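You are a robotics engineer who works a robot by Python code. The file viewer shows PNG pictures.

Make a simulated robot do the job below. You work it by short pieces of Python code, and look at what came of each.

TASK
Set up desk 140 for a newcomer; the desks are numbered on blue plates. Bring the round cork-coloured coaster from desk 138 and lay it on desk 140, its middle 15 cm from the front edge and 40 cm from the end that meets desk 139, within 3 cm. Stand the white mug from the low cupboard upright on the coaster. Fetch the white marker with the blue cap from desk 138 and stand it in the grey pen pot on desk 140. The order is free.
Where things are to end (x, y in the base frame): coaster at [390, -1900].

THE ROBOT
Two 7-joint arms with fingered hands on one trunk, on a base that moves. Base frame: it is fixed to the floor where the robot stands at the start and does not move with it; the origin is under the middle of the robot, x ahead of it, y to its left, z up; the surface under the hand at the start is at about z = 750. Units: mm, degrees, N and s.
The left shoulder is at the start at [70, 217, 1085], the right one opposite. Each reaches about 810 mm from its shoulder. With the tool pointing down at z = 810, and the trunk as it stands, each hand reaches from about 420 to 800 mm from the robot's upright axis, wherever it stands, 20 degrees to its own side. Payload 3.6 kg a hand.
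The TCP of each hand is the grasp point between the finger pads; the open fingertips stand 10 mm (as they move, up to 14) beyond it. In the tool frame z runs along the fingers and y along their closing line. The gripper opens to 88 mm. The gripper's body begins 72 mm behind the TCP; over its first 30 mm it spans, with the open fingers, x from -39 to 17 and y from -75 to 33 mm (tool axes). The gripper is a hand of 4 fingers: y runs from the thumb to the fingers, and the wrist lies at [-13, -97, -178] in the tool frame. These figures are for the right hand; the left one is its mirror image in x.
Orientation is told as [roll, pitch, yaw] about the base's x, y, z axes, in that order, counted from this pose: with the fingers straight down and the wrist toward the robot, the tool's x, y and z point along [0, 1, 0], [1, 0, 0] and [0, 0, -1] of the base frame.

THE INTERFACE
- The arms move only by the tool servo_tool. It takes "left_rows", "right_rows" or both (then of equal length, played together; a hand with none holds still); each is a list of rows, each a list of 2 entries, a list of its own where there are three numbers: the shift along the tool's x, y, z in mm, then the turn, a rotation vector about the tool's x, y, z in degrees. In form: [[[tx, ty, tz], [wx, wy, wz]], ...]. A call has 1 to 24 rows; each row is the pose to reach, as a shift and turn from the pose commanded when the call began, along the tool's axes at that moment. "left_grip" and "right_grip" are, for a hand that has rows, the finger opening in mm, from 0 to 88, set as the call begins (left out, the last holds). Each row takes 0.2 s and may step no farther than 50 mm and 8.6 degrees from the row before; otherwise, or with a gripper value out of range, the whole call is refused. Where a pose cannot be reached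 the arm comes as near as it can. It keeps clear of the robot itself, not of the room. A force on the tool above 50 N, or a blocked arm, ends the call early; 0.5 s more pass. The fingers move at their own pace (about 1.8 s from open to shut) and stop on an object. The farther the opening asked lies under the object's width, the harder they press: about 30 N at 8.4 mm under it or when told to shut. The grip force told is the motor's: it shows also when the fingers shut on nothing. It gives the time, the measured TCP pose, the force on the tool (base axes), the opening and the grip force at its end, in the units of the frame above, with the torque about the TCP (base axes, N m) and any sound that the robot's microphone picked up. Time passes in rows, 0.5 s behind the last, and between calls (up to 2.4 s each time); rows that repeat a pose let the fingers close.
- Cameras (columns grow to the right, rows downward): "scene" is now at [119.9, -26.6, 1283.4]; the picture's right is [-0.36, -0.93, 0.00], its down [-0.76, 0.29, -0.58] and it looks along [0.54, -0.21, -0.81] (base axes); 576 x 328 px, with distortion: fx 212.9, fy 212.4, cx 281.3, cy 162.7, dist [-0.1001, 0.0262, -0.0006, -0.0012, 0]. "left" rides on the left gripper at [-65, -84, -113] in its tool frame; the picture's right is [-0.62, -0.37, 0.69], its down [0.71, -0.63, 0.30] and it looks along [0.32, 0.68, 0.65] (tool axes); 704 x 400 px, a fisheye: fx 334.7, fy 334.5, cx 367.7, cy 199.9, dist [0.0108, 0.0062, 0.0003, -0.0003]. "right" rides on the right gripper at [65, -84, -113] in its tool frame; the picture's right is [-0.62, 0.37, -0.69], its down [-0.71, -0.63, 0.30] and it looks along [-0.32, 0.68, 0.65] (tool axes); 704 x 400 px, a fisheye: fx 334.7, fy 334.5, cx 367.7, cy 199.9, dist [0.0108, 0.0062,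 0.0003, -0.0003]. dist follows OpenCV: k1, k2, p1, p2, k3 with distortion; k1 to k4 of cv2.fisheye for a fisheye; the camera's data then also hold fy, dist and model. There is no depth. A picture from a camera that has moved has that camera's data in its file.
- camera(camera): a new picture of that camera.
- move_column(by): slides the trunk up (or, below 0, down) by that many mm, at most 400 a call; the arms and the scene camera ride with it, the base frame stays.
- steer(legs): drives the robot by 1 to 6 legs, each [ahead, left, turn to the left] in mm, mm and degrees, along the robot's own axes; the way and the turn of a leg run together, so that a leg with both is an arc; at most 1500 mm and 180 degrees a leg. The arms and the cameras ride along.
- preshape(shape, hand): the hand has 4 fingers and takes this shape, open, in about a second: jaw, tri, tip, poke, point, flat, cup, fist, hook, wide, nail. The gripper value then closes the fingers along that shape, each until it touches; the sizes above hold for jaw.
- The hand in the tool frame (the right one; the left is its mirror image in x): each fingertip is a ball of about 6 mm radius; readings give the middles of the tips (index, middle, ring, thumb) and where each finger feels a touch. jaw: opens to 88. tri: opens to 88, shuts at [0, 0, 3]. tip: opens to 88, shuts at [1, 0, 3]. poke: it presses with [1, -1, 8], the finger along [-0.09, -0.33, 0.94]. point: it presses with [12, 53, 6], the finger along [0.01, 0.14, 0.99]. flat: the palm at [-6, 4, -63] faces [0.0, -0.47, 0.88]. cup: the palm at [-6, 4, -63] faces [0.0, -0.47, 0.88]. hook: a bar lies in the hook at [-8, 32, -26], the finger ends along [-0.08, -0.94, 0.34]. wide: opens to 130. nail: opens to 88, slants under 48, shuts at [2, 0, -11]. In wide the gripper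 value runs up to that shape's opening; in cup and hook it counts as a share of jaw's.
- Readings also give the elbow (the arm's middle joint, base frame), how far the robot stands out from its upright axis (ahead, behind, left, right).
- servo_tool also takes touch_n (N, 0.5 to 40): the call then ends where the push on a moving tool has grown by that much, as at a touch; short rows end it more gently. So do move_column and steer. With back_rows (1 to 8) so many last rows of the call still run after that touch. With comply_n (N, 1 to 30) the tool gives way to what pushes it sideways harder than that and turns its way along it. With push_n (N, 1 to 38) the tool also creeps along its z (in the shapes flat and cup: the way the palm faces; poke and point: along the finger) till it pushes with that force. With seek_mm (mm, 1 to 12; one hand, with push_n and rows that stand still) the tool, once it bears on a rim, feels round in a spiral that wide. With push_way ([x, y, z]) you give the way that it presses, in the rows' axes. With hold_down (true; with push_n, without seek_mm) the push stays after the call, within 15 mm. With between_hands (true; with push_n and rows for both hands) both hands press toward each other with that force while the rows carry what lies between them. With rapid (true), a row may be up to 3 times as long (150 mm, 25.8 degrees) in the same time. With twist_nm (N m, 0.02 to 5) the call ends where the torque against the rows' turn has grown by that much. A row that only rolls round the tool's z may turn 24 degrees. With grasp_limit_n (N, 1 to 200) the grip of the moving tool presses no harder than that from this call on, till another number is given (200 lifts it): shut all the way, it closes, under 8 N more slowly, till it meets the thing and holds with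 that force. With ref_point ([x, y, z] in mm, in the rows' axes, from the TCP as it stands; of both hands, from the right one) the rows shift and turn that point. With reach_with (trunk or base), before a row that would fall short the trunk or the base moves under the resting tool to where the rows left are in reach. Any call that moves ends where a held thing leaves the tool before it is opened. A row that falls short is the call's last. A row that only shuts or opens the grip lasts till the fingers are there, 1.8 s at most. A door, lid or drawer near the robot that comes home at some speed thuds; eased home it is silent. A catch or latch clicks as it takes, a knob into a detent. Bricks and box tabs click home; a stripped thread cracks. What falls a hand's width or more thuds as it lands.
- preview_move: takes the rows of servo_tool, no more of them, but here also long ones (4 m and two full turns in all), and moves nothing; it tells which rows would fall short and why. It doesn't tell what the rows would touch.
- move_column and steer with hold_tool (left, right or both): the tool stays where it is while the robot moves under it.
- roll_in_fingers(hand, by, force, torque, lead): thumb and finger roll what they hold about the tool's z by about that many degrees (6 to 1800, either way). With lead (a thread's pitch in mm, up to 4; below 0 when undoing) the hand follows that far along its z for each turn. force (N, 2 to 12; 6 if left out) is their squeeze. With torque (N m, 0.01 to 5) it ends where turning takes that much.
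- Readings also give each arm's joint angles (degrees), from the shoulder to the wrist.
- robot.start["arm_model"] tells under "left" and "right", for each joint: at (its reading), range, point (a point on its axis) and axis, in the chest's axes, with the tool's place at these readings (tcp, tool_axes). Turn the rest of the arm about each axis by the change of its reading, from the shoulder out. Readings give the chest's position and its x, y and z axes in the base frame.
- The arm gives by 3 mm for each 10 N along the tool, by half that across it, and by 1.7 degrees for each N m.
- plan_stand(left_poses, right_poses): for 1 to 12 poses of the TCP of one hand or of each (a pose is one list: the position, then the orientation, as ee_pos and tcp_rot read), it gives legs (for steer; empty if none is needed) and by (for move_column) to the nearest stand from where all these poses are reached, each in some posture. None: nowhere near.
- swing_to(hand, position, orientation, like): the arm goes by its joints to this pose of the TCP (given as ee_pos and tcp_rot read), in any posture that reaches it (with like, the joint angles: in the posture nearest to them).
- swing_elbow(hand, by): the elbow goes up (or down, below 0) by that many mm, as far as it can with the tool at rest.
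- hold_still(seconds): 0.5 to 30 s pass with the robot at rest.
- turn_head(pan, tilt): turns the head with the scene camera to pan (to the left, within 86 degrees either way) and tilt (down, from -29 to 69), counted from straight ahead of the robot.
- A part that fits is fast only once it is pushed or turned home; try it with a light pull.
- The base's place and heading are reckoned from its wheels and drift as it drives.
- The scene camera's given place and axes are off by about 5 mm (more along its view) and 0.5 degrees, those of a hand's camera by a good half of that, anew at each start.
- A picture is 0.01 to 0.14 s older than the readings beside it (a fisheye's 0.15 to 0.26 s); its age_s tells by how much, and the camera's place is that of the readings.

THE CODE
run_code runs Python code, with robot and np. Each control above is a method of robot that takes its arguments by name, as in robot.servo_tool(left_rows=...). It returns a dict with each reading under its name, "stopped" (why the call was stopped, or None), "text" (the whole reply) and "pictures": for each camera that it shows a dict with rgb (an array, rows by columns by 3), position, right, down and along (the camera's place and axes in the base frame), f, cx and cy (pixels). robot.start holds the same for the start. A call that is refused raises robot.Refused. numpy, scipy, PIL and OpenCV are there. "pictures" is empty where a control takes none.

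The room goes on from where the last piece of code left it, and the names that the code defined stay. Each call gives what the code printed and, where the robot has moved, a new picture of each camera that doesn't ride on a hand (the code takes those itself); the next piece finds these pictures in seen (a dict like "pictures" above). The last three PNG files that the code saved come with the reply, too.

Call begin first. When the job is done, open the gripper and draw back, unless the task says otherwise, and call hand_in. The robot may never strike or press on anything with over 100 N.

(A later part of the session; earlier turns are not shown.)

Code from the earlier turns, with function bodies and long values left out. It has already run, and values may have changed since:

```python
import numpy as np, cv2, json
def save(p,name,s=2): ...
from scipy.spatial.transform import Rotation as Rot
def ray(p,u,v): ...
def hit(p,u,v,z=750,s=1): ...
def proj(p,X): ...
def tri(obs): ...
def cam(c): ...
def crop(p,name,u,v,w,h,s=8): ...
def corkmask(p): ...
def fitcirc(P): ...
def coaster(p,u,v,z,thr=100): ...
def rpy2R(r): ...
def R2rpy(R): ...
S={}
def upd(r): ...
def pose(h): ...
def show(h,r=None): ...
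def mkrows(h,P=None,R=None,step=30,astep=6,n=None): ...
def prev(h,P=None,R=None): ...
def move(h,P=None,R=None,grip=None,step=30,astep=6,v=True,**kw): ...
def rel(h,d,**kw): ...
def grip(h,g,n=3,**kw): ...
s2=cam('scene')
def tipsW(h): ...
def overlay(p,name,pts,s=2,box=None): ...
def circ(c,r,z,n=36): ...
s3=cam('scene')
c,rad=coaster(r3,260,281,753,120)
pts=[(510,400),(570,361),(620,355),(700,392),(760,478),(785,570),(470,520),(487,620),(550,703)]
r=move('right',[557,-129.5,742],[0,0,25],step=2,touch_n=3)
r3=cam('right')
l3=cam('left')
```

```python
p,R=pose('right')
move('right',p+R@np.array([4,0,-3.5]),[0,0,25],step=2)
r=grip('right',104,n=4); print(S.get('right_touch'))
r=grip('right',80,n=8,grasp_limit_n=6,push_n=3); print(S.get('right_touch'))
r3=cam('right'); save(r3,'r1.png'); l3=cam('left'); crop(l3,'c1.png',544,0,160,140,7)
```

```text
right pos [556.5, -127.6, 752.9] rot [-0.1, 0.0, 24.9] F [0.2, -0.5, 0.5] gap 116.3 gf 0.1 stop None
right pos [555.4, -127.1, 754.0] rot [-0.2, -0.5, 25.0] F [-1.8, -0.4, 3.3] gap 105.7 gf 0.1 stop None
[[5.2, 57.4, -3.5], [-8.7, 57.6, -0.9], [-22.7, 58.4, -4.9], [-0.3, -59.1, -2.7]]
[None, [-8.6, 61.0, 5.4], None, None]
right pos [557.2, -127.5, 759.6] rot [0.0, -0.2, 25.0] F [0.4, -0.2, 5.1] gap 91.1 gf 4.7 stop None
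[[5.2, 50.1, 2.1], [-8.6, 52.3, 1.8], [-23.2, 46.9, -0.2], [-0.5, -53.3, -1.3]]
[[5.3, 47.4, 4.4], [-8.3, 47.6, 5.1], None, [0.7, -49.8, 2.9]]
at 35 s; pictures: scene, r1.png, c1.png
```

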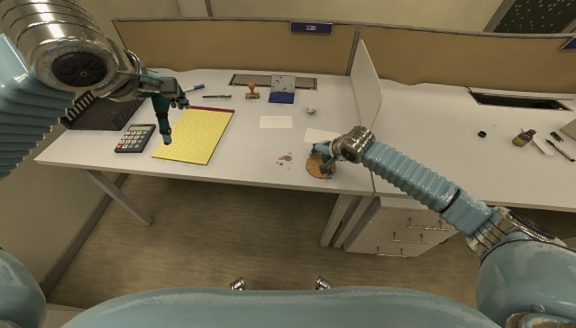

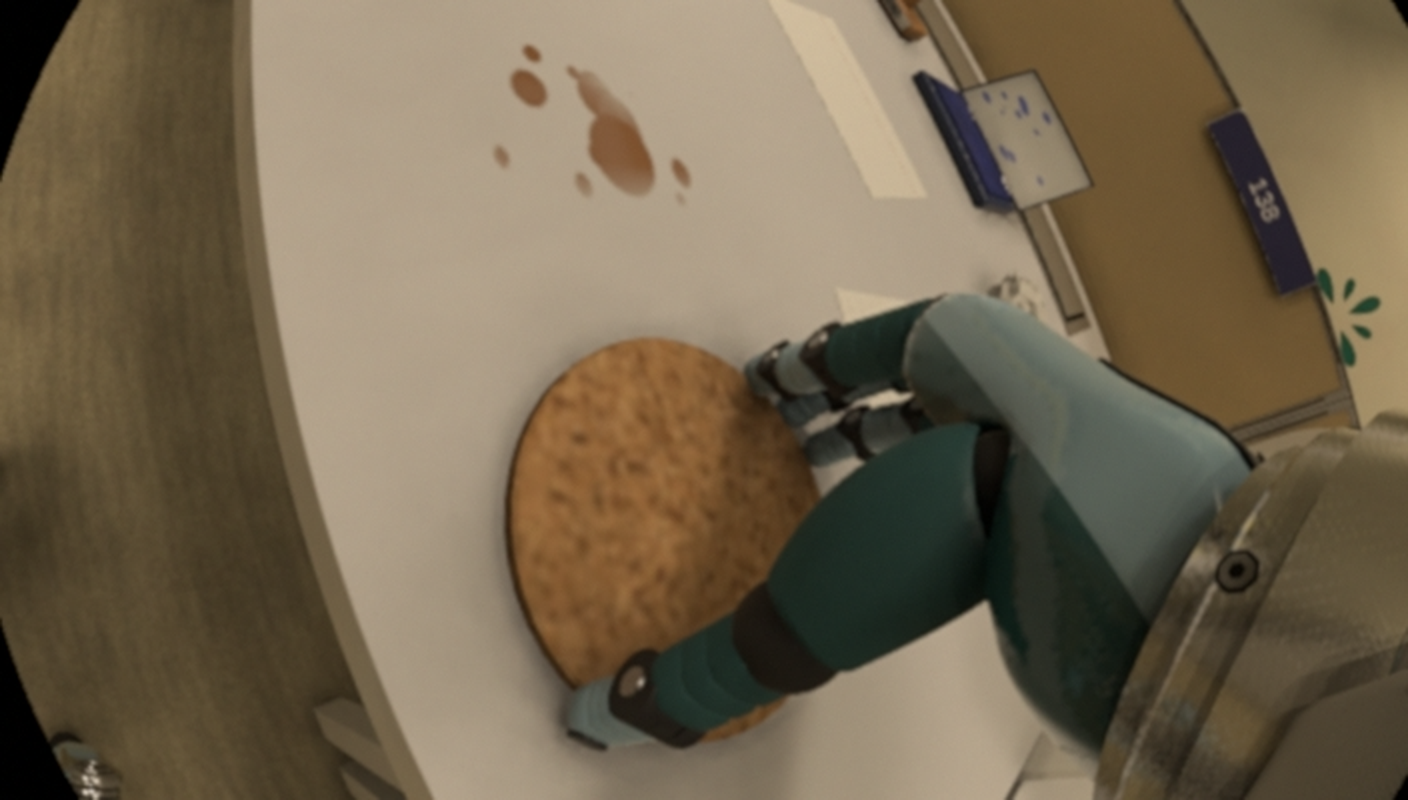

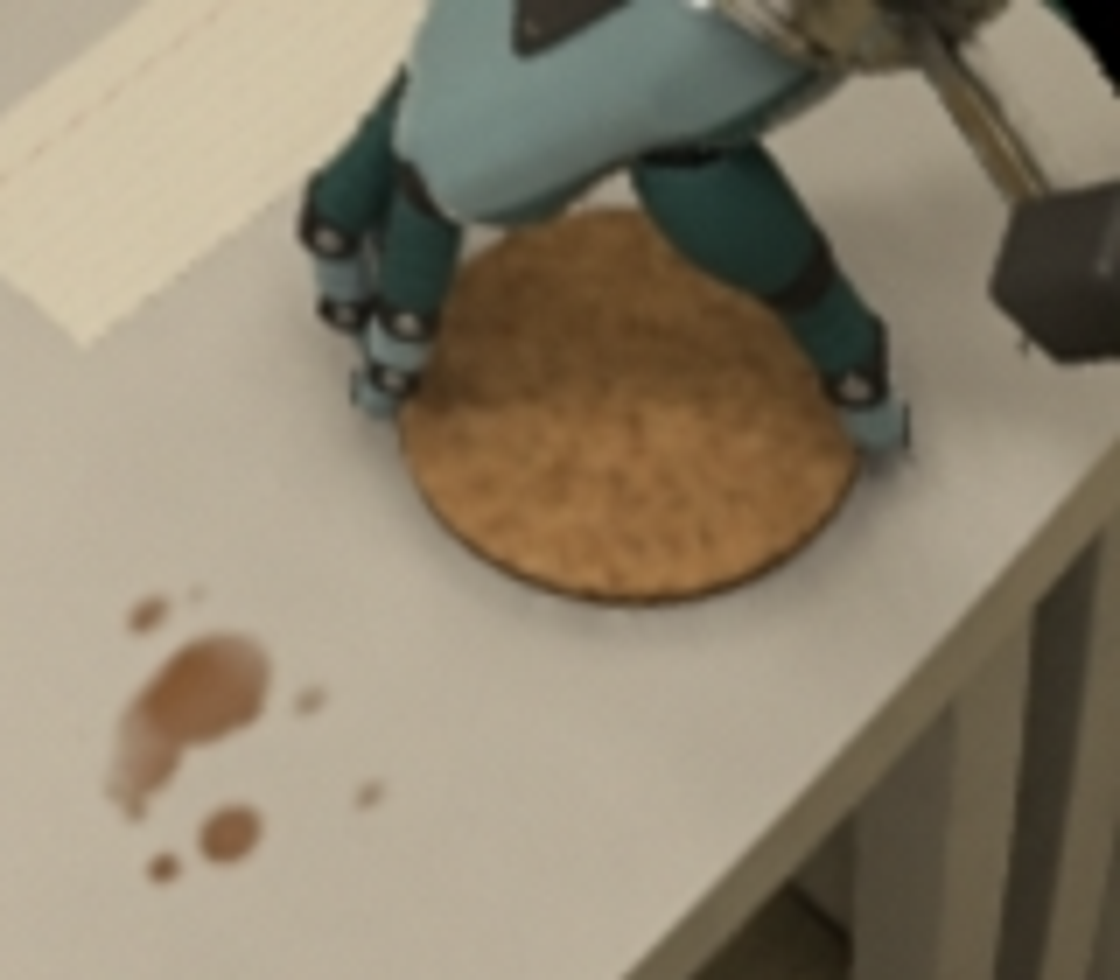

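```python
r=grip('right',110,n=4)
move('right',[558,-127,754.3],[0,-0.0,25],step=2)
r=grip('right',104,n=3); print(S.get('right_touch'))
S.pop('right_touch',None)
r=grip('right',80,n=8,grasp_limit_n=6); print(S.get('right_touch'))
r3=cam('right'); crop(r3,'r1.png',230,140,240,260,4); l3=cam('left'); crop(l3,'c1.png',544,0,160,140,7)
```

```text
right pos [557.4, -127.9, 759.2] rot [-0.1, 0.1, 25.0] F [0.9, -0.7, -0.4] gap 110.2 gf 0.0 stop None
[[5.5, 60.7, -5.0], [-10.5, 61.0, -2.9], [-22.8, 62.4, -5.6], [-0.5, -62.2, -5.5]]
right pos [556.6, -125.9, 756.5] rot [0.0, 0.2, 25.0] F [0.0, -1.2, 4.1] gap 110.5 gf 0.0 stop None
right pos [556.3, -125.3, 755.0] rot [-0.1, 0.6, 25.1] F [-2.4, -1.6, 6.1] gap 105.5 gf 0.0 stop None
[[4.8, 57.2, -2.7], [-8.7, 57.9, -0.5], [-23.8, 59.2, -3.9], [0.2, -58.8, -3.9]]
[None, None, None, [-2.0, -60.6, 1.5]]
right pos [556.7, -126.2, 759.3] rot [-0.1, 0.2, 25.0] F [-3.0, -1.3, 12.9] gap 84.7 gf 5.8 stop None
[[4.4, 40.6, 3.8], [-10.0, 48.3, 3.6], [-22.7, 42.0, 0.6], [-1.2, -52.7, 0.0]]
[[4.4, 36.1, 6.4], [-6.5, 50.2, 9.9], None, [-0.3, -52.8, 4.7]]
at 44 s; pictures: scene, r1.png, c1.png
```

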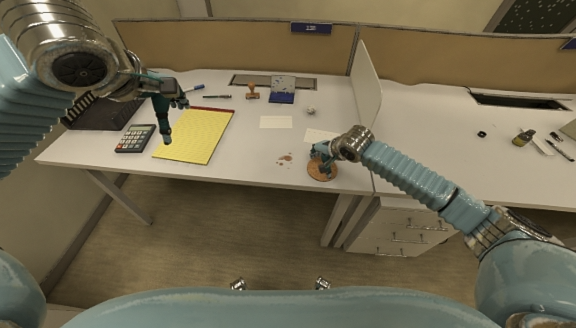

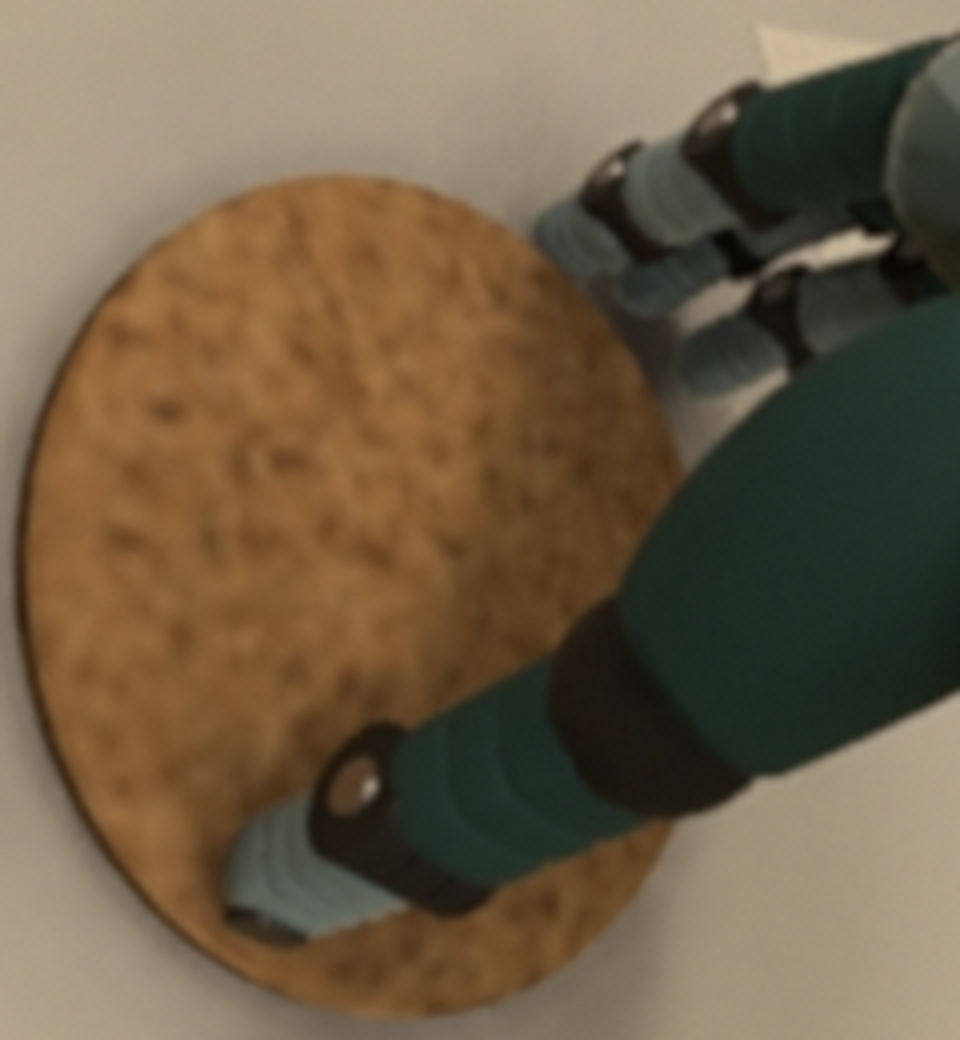

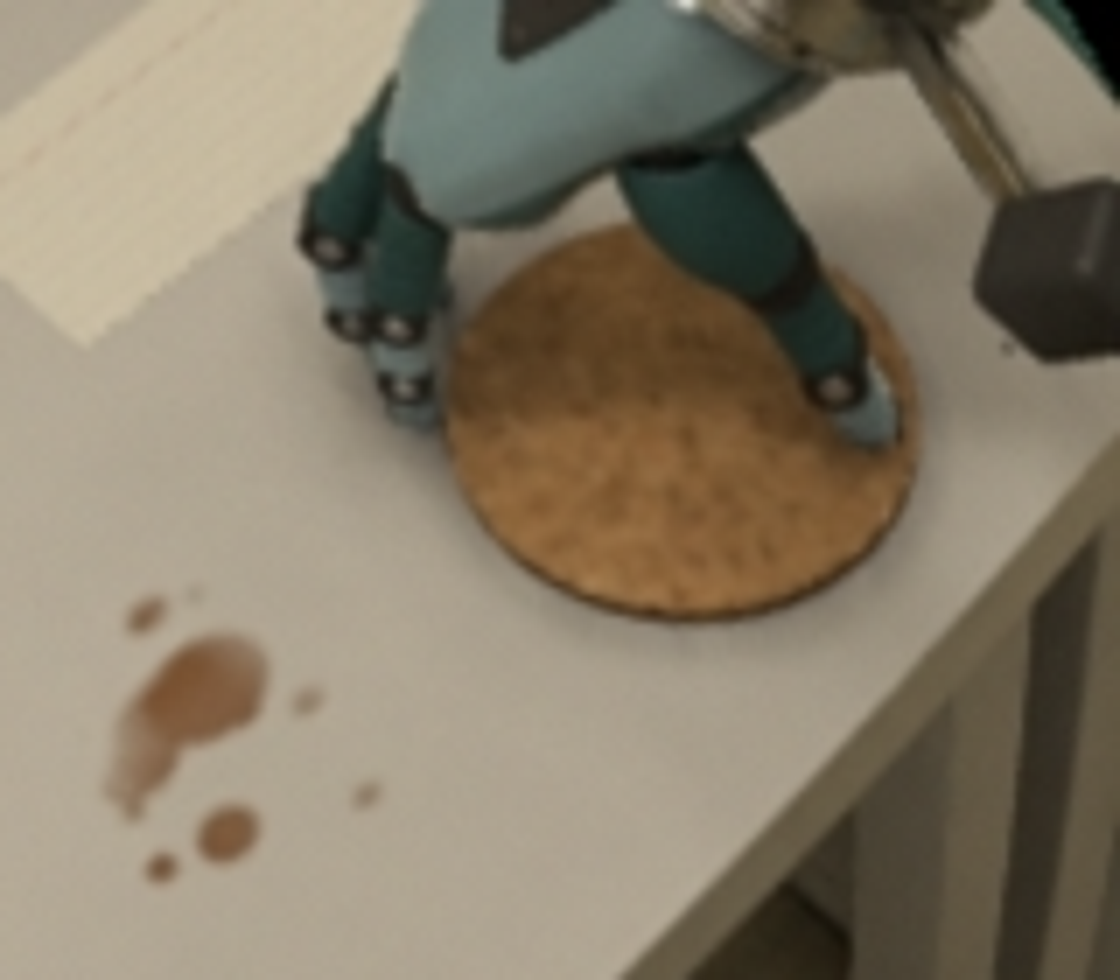

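```python
rel('right',[0,0,15],step=3)
grip('right',120,n=4)
rel('right',[0,0,35],step=10)
r3=cam('right'); l3=cam('left')
c,rad=coaster(r3,270,281,755,120); print(c,rad, coaster(l3,640,57,755))
overlay(r3,'o.png',np.r_[tipsW('right'),circ(c,rad,755)],4,(170,120,500,400))
```

```text
right pos [557.5, -126.3, 765.5] rot [-0.1, 0.0, 25.0] F [0.0, 0.2, -0.3] gap 81.5 gf 0.1 stop stopped in row 6 (right hand): the held thing left the tool; the commanded pose is now the measured one
right pos [557.4, -126.2, 765.4] rot [-0.1, 0.0, 25.0] F [0.3, -0.7, 0.2] gap 120.1 gf 0.1 stop None
[[5.5, 66.0, -8.3], [-9.7, 66.6, -7.1], [-23.3, 65.4, -9.3], [0.5, -65.5, -7.7]]
right pos [556.6, -126.7, 801.7] rot [-0.1, 0.0, 25.0] F [-0.3, 1.2, 0.3] gap 120.1 gf 0.1 stop None
[ 548.5 -130.9] 47.997365245418955 (array([ 551. , -132.1]), np.float64(50.25721182680959))
at 49 s; pictures: scene, o.png
```

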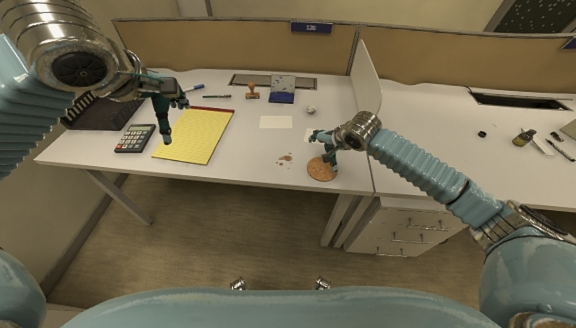

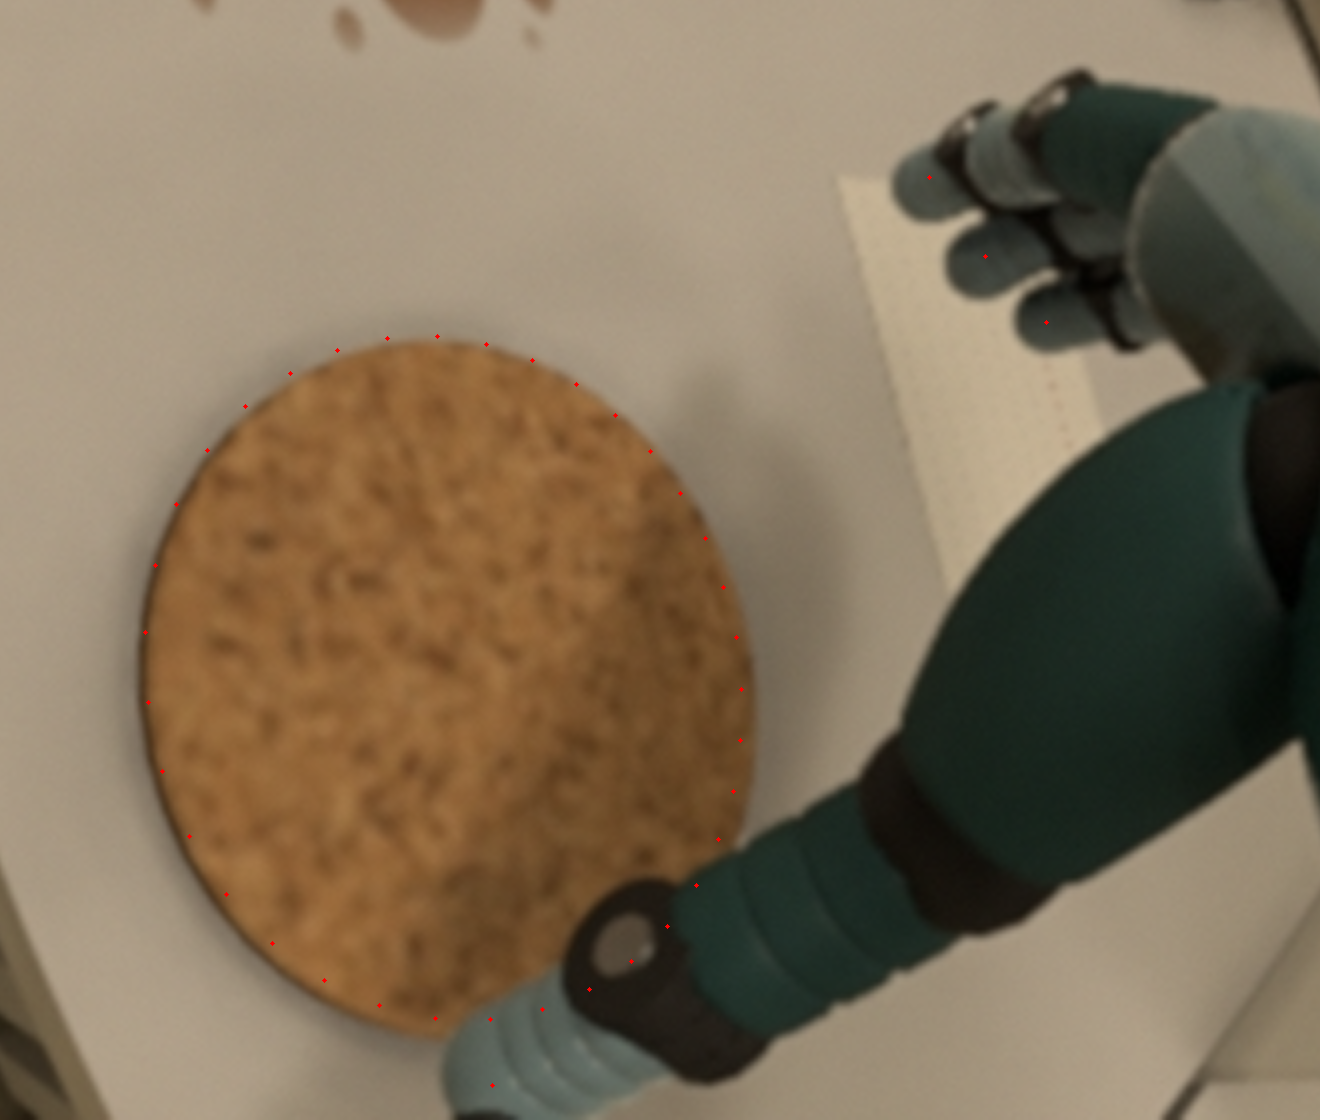

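```python
def RT(R,w): return R@Rot.from_rotvec(w,degrees=True).as_matrix()
def fine(h,P,R=None,tol=0.9,n=3,**kw):
    for i in range(n):
        if np.linalg.norm(pose(h)[0]-P)<tol and i: break
        move(h,P,R,v=False,**kw)
        if S['stopped']: break
    show(h)
_u=upd
def upd(r):
    for h in('left','right'):
        if h+'_ee_pos' in r: S.pop(h+'_touch',None)
    return _u(r)
Rg=RT(rpy2R([0,0,25]),[-2.3,0,0])
C=np.array([550,-131.3,0]); P=C+Rg[:,0]*1.5
fine('right',np.r_[P[:2],762],Rg,grip=114,step=10)
move('right',np.r_[P[:2],746],Rg,step=1.5,touch_n=3); print(S['right_fingertips'],S.get('right_touch'))
r3=cam('right'); crop(r3,'r1.png',230,140,240,260,4); l3=cam('left'); crop(l3,'c1.png',544,0,160,140,7)
```

```text
right pos [549.7, -129.1, 761.3] rot [-0.4, -2.3, 25.1] F [-0.3, -0.4, 0.5] gap 114.0 gf 0.0 stop None
right pos [549.7, -128.6, 750.4] rot [-0.1, -2.2, 24.8] F [0.5, -0.7, 1.0] gap 114.0 gf 0.0 stop stopped in row 11 (right hand): the force on the tool changed by as much as was asked; the commanded pose now lies on the row's line, as far along as the tool got
[[4.7, 62.1, -5.9], [-9.1, 63.5, -5.3], [-23.8, 63.2, -7.6], [0.4, -62.6, -7.2]] [None, None, None, [0.7, -63.9, -1.9]]
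at 54 s; pictures: scene, r1.png, c1.png
```

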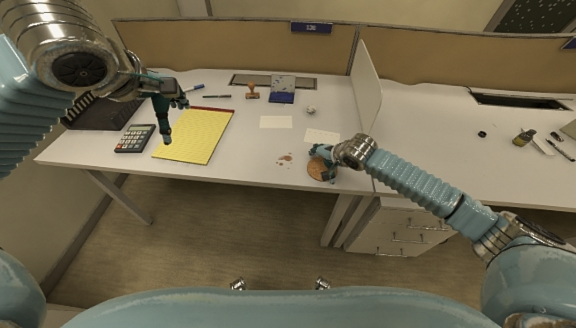

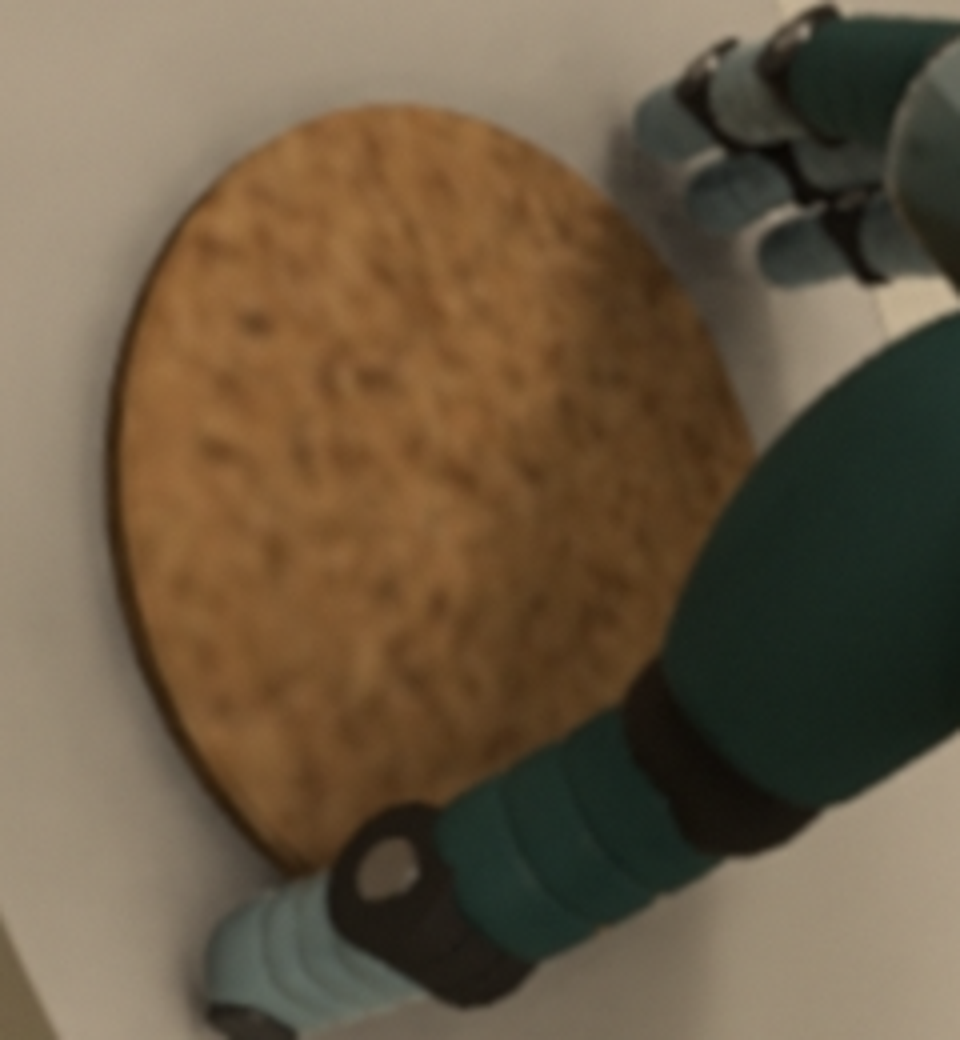

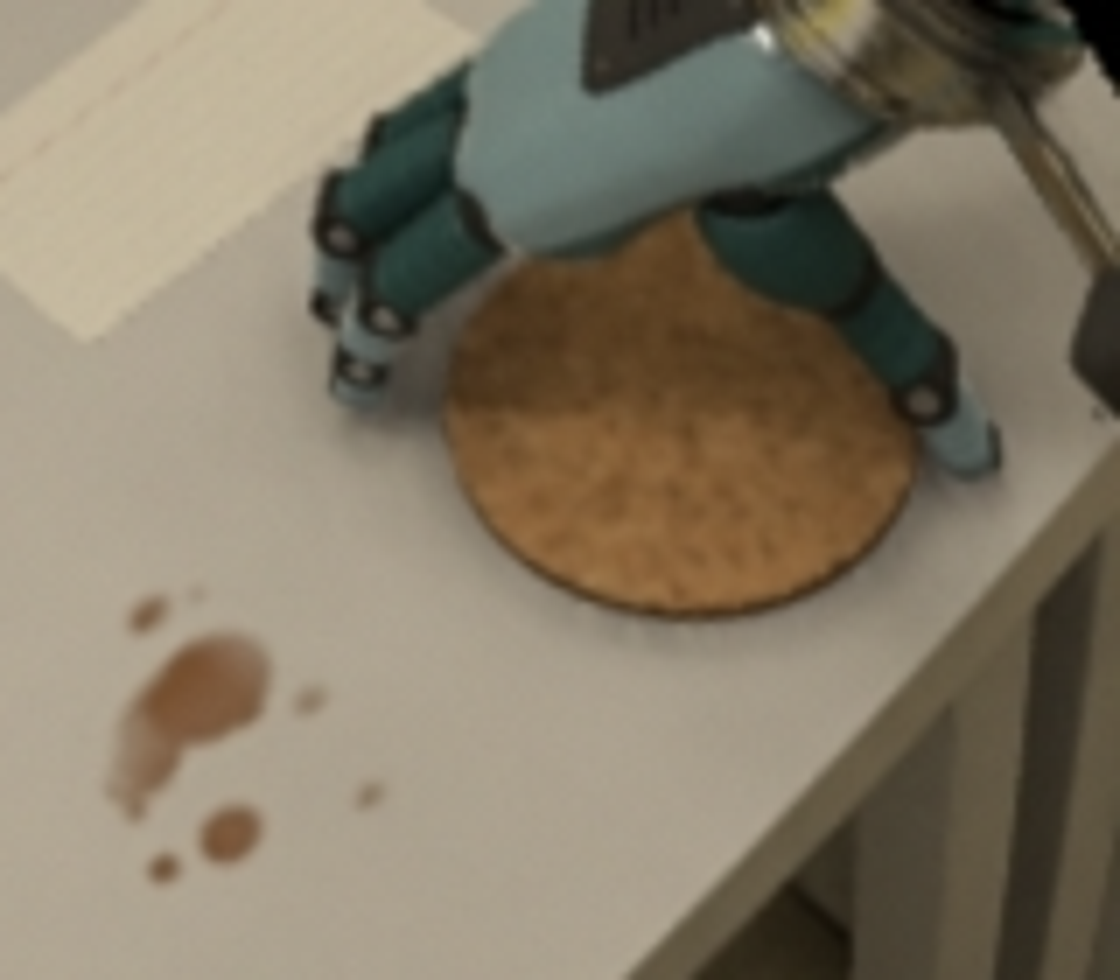

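```python
upd(robot.servo_tool(right_rows=[[[0,0,-1],[0.3,0,0]],[[0,0,-2.2],[0.6,0,0]]])); show('right')
r=grip('right',80,n=8,grasp_limit_n=5); print(S.get('right_touch'))
r3=cam('right'); crop(r3,'r1.png',230,140,240,260,4); l3=cam('left'); crop(l3,'c1.png',544,0,160,140,7)
```

```text
right pos [548.6, -130.5, 751.2] rot [0.1, -1.7, 24.8] F [-0.5, 0.1, 0.4] gap 113.8 gf 0.0 stop None
right pos [549.8, -129.3, 756.4] rot [0.1, -1.9, 24.8] F [-0.2, 0.4, 6.1] gap 90.6 gf 5.5 stop None
[[4.9, 51.3, 1.2], [-8.7, 52.5, 2.4], [-23.4, 47.2, 0.4], [-0.1, -55.0, -1.2]]
[[4.4, 47.9, 2.7], [-8.6, 50.6, 6.1], [-21.6, 43.6, 3.0], [-0.6, -51.6, 1.2]]
at 57 s; pictures: scene, r1.png, c1.png
```

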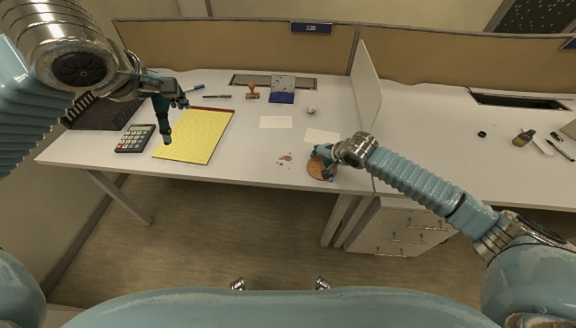

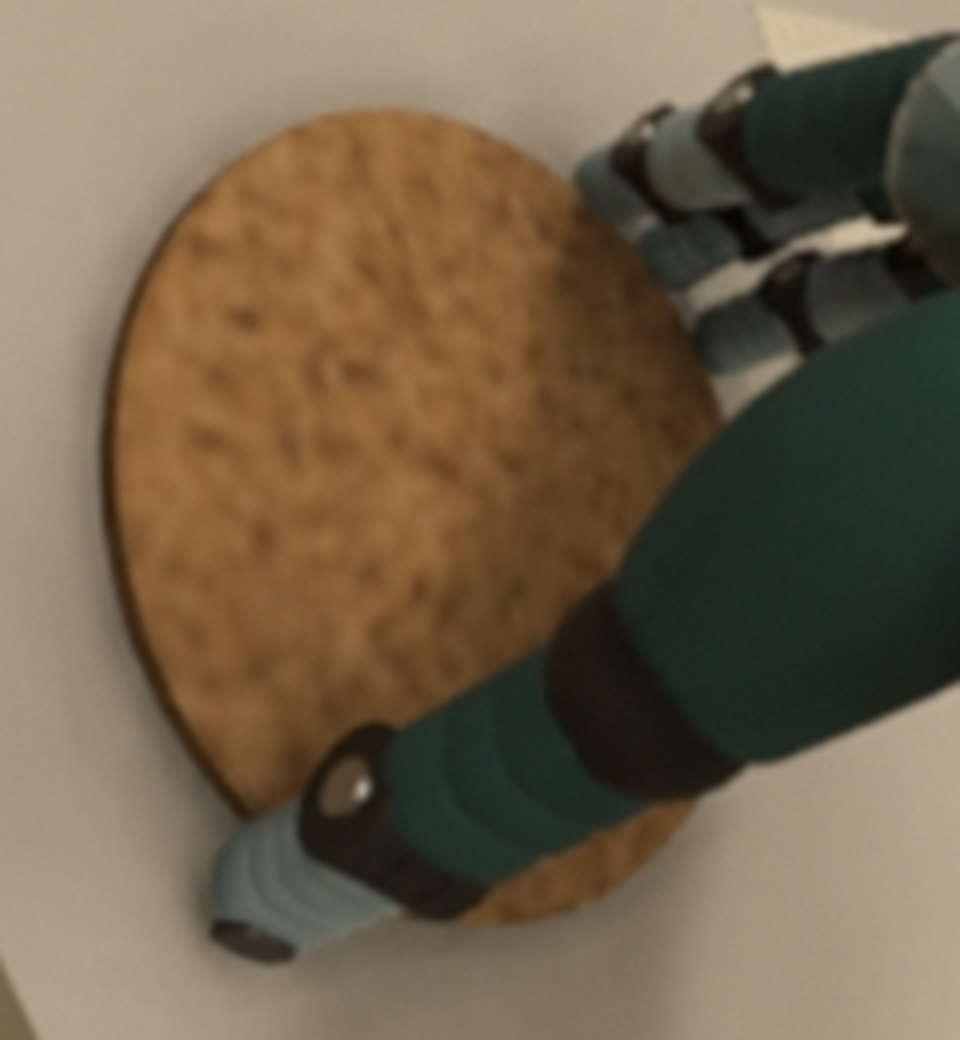

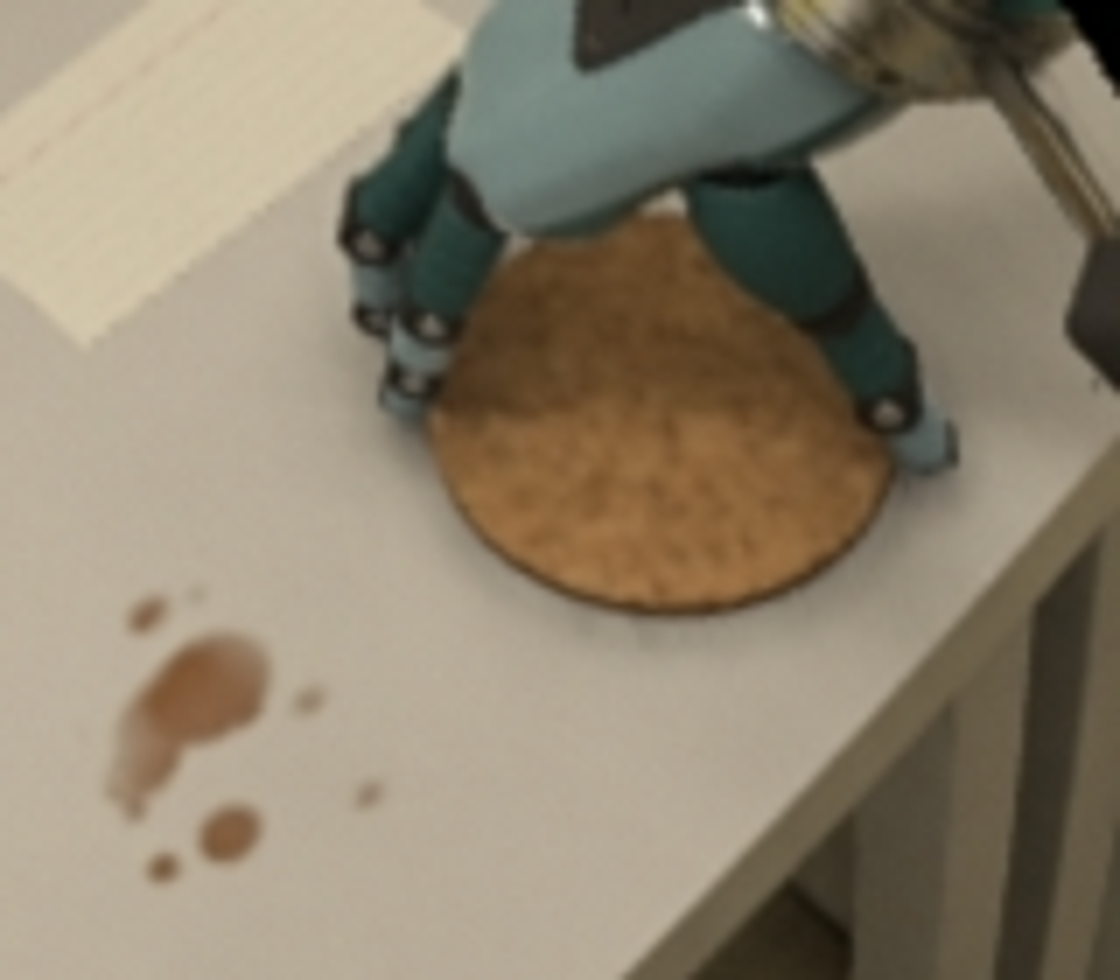

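```python
rel('right',[0,0,20],step=2); print(S['right_fingertips'],S.get('right_touch'))
ra=cam('right'); crop(ra,'r0.png',230,140,240,260,4)
if not S['stopped']:
    for i in range(3):
        upd(robot.hold_still(seconds=8)); show('right'); print(S['right_fingertips'],S.get('right_touch'))
r3=cam('right'); crop(r3,'r1.png',230,140,240,260,4); l3=cam('left'); crop(l3,'c1.png',544,0,160,140,7)
```

```text
right pos [548.8, -130.2, 766.1] rot [0.1, -1.9, 24.9] F [0.6, 0.5, -0.4] gap 80.3 gf 0.2 stop stopped in row 9 (right hand): the held thing left the tool; the commanded pose is now the measured one
[[5.0, 46.4, 2.8], [-8.8, 45.6, 4.0], [-23.4, 45.0, 0.5], [-0.4, -46.0, 2.5]] None
at 59 s; pictures: scene, r0.png, r1.png, c1.png
```

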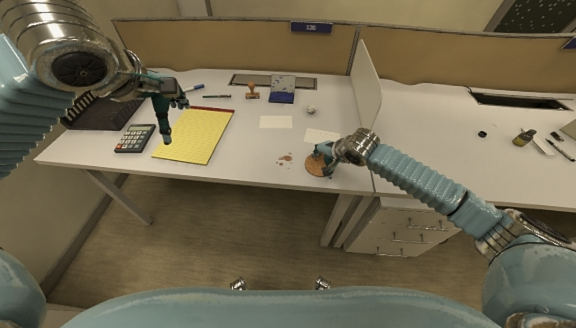

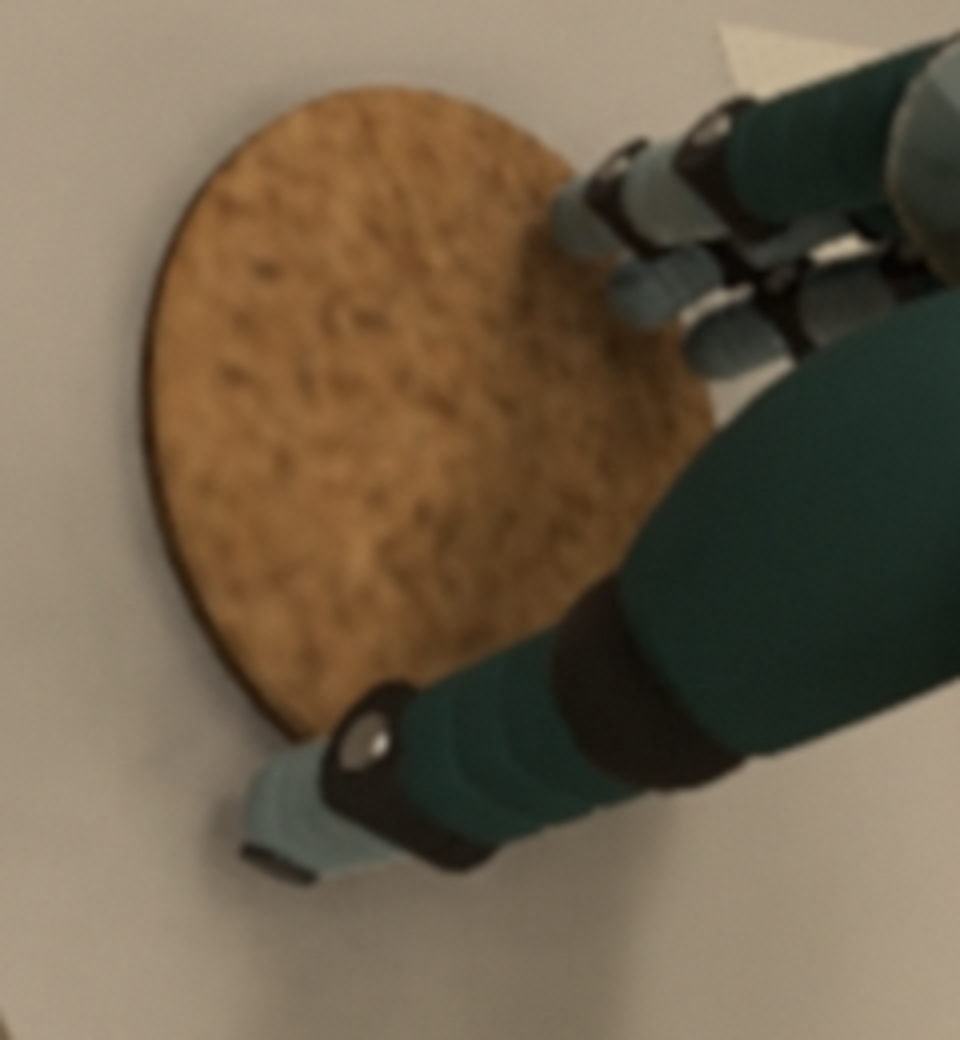

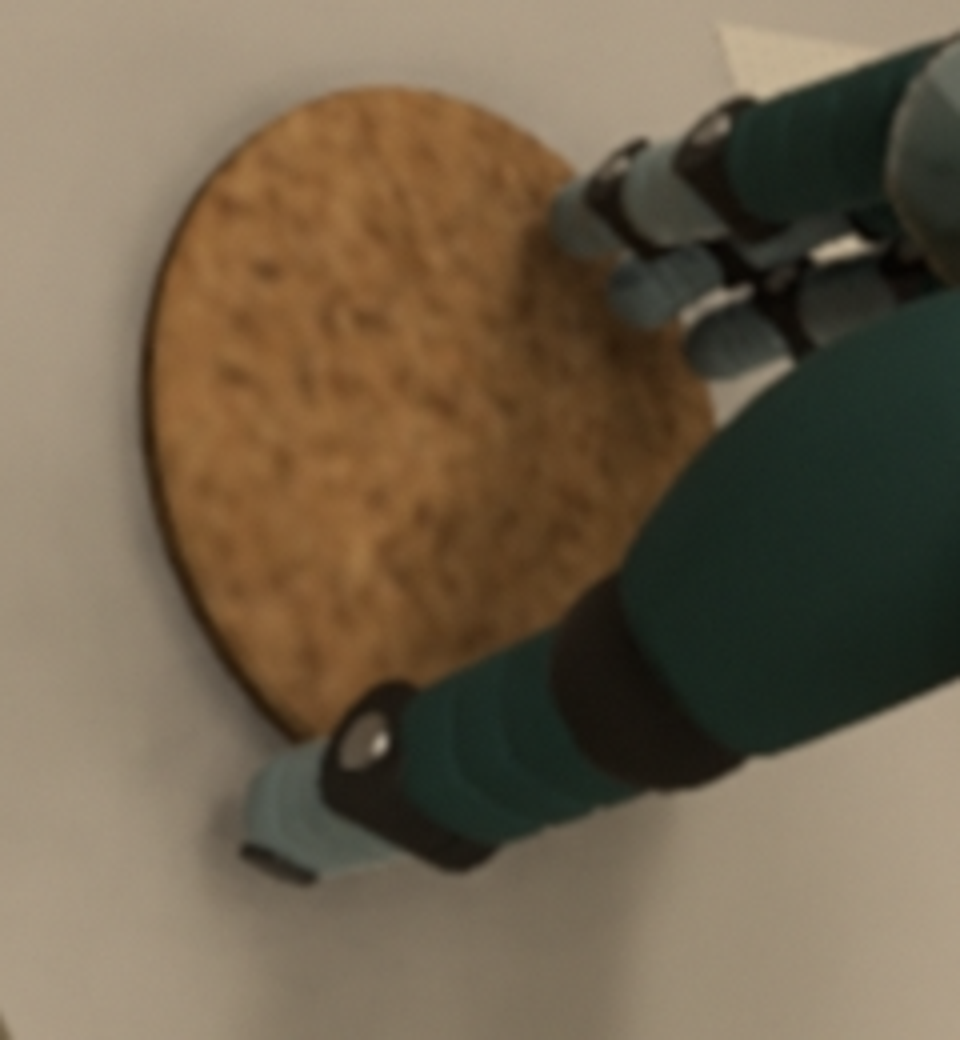

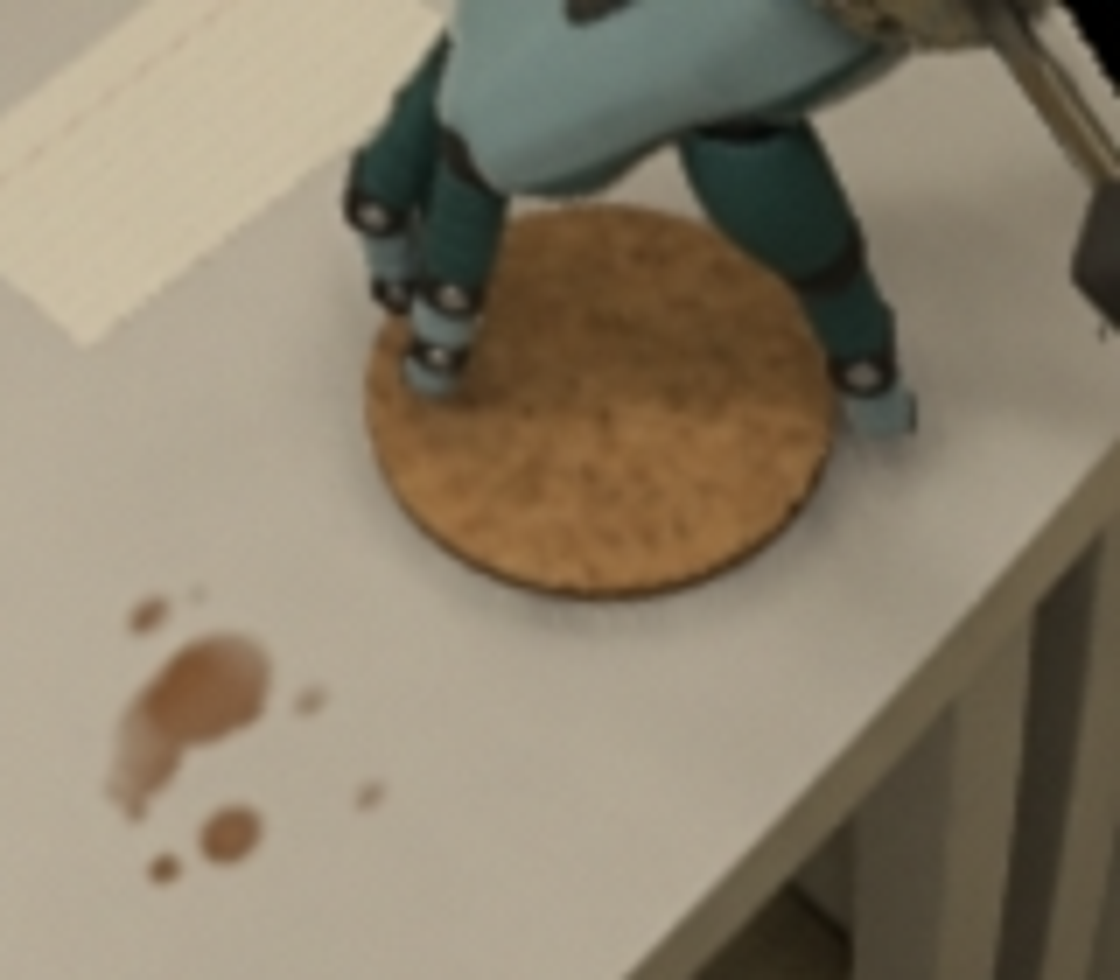

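```python
rel('right',[0,0,20],step=5)
move('right',[555,-125,840],[0,0,-6],grip=112,step=10,astep=4)
r3=cam('right'); save(r3,'r1.png')
c,rad=coaster(r3,260,281,755,120); print(c,rad)
for nm,P,R in [('thumb under',[470,-130,752],np.array([[0,1,0],[0,0,1],[1,0,0.]]).T),('fingers under',[470,-130,752],np.array([[0,-1,0],[0,0,-1],[1,0,0.]]).T)]:
    print(nm,np.linalg.det(R),R2rpy(R))
    print(robot.plan_stand(right_poses=[list(P)+R2rpy(R).tolist()])['text'])
```

```text
right pos [547.5, -129.8, 785.6] rot [0.1, -1.9, 24.9] F [0.6, -0.4, 0.3] gap 80.3 gf 0.1 stop None
right pos [555.8, -125.4, 842.8] rot [-0.1, -0.1, -6.3] F [-0.2, 0.2, 0.7] gap 106.2 gf 0.0 stop None
[ 563.  -128.7] 49.120122798330456
solution.py:74: UserWarning: Gimbal lock detected. Setting third angle to zero since it is not possible to uniquely determine all angles.
thumb under 1.0 [  0. -90.   0.]
legs: []
by: -100.0
fingers under 1.0 [180.  90.   0.]
legs: []
by: 0.0
at 62 s; pictures: scene, r1.png
```

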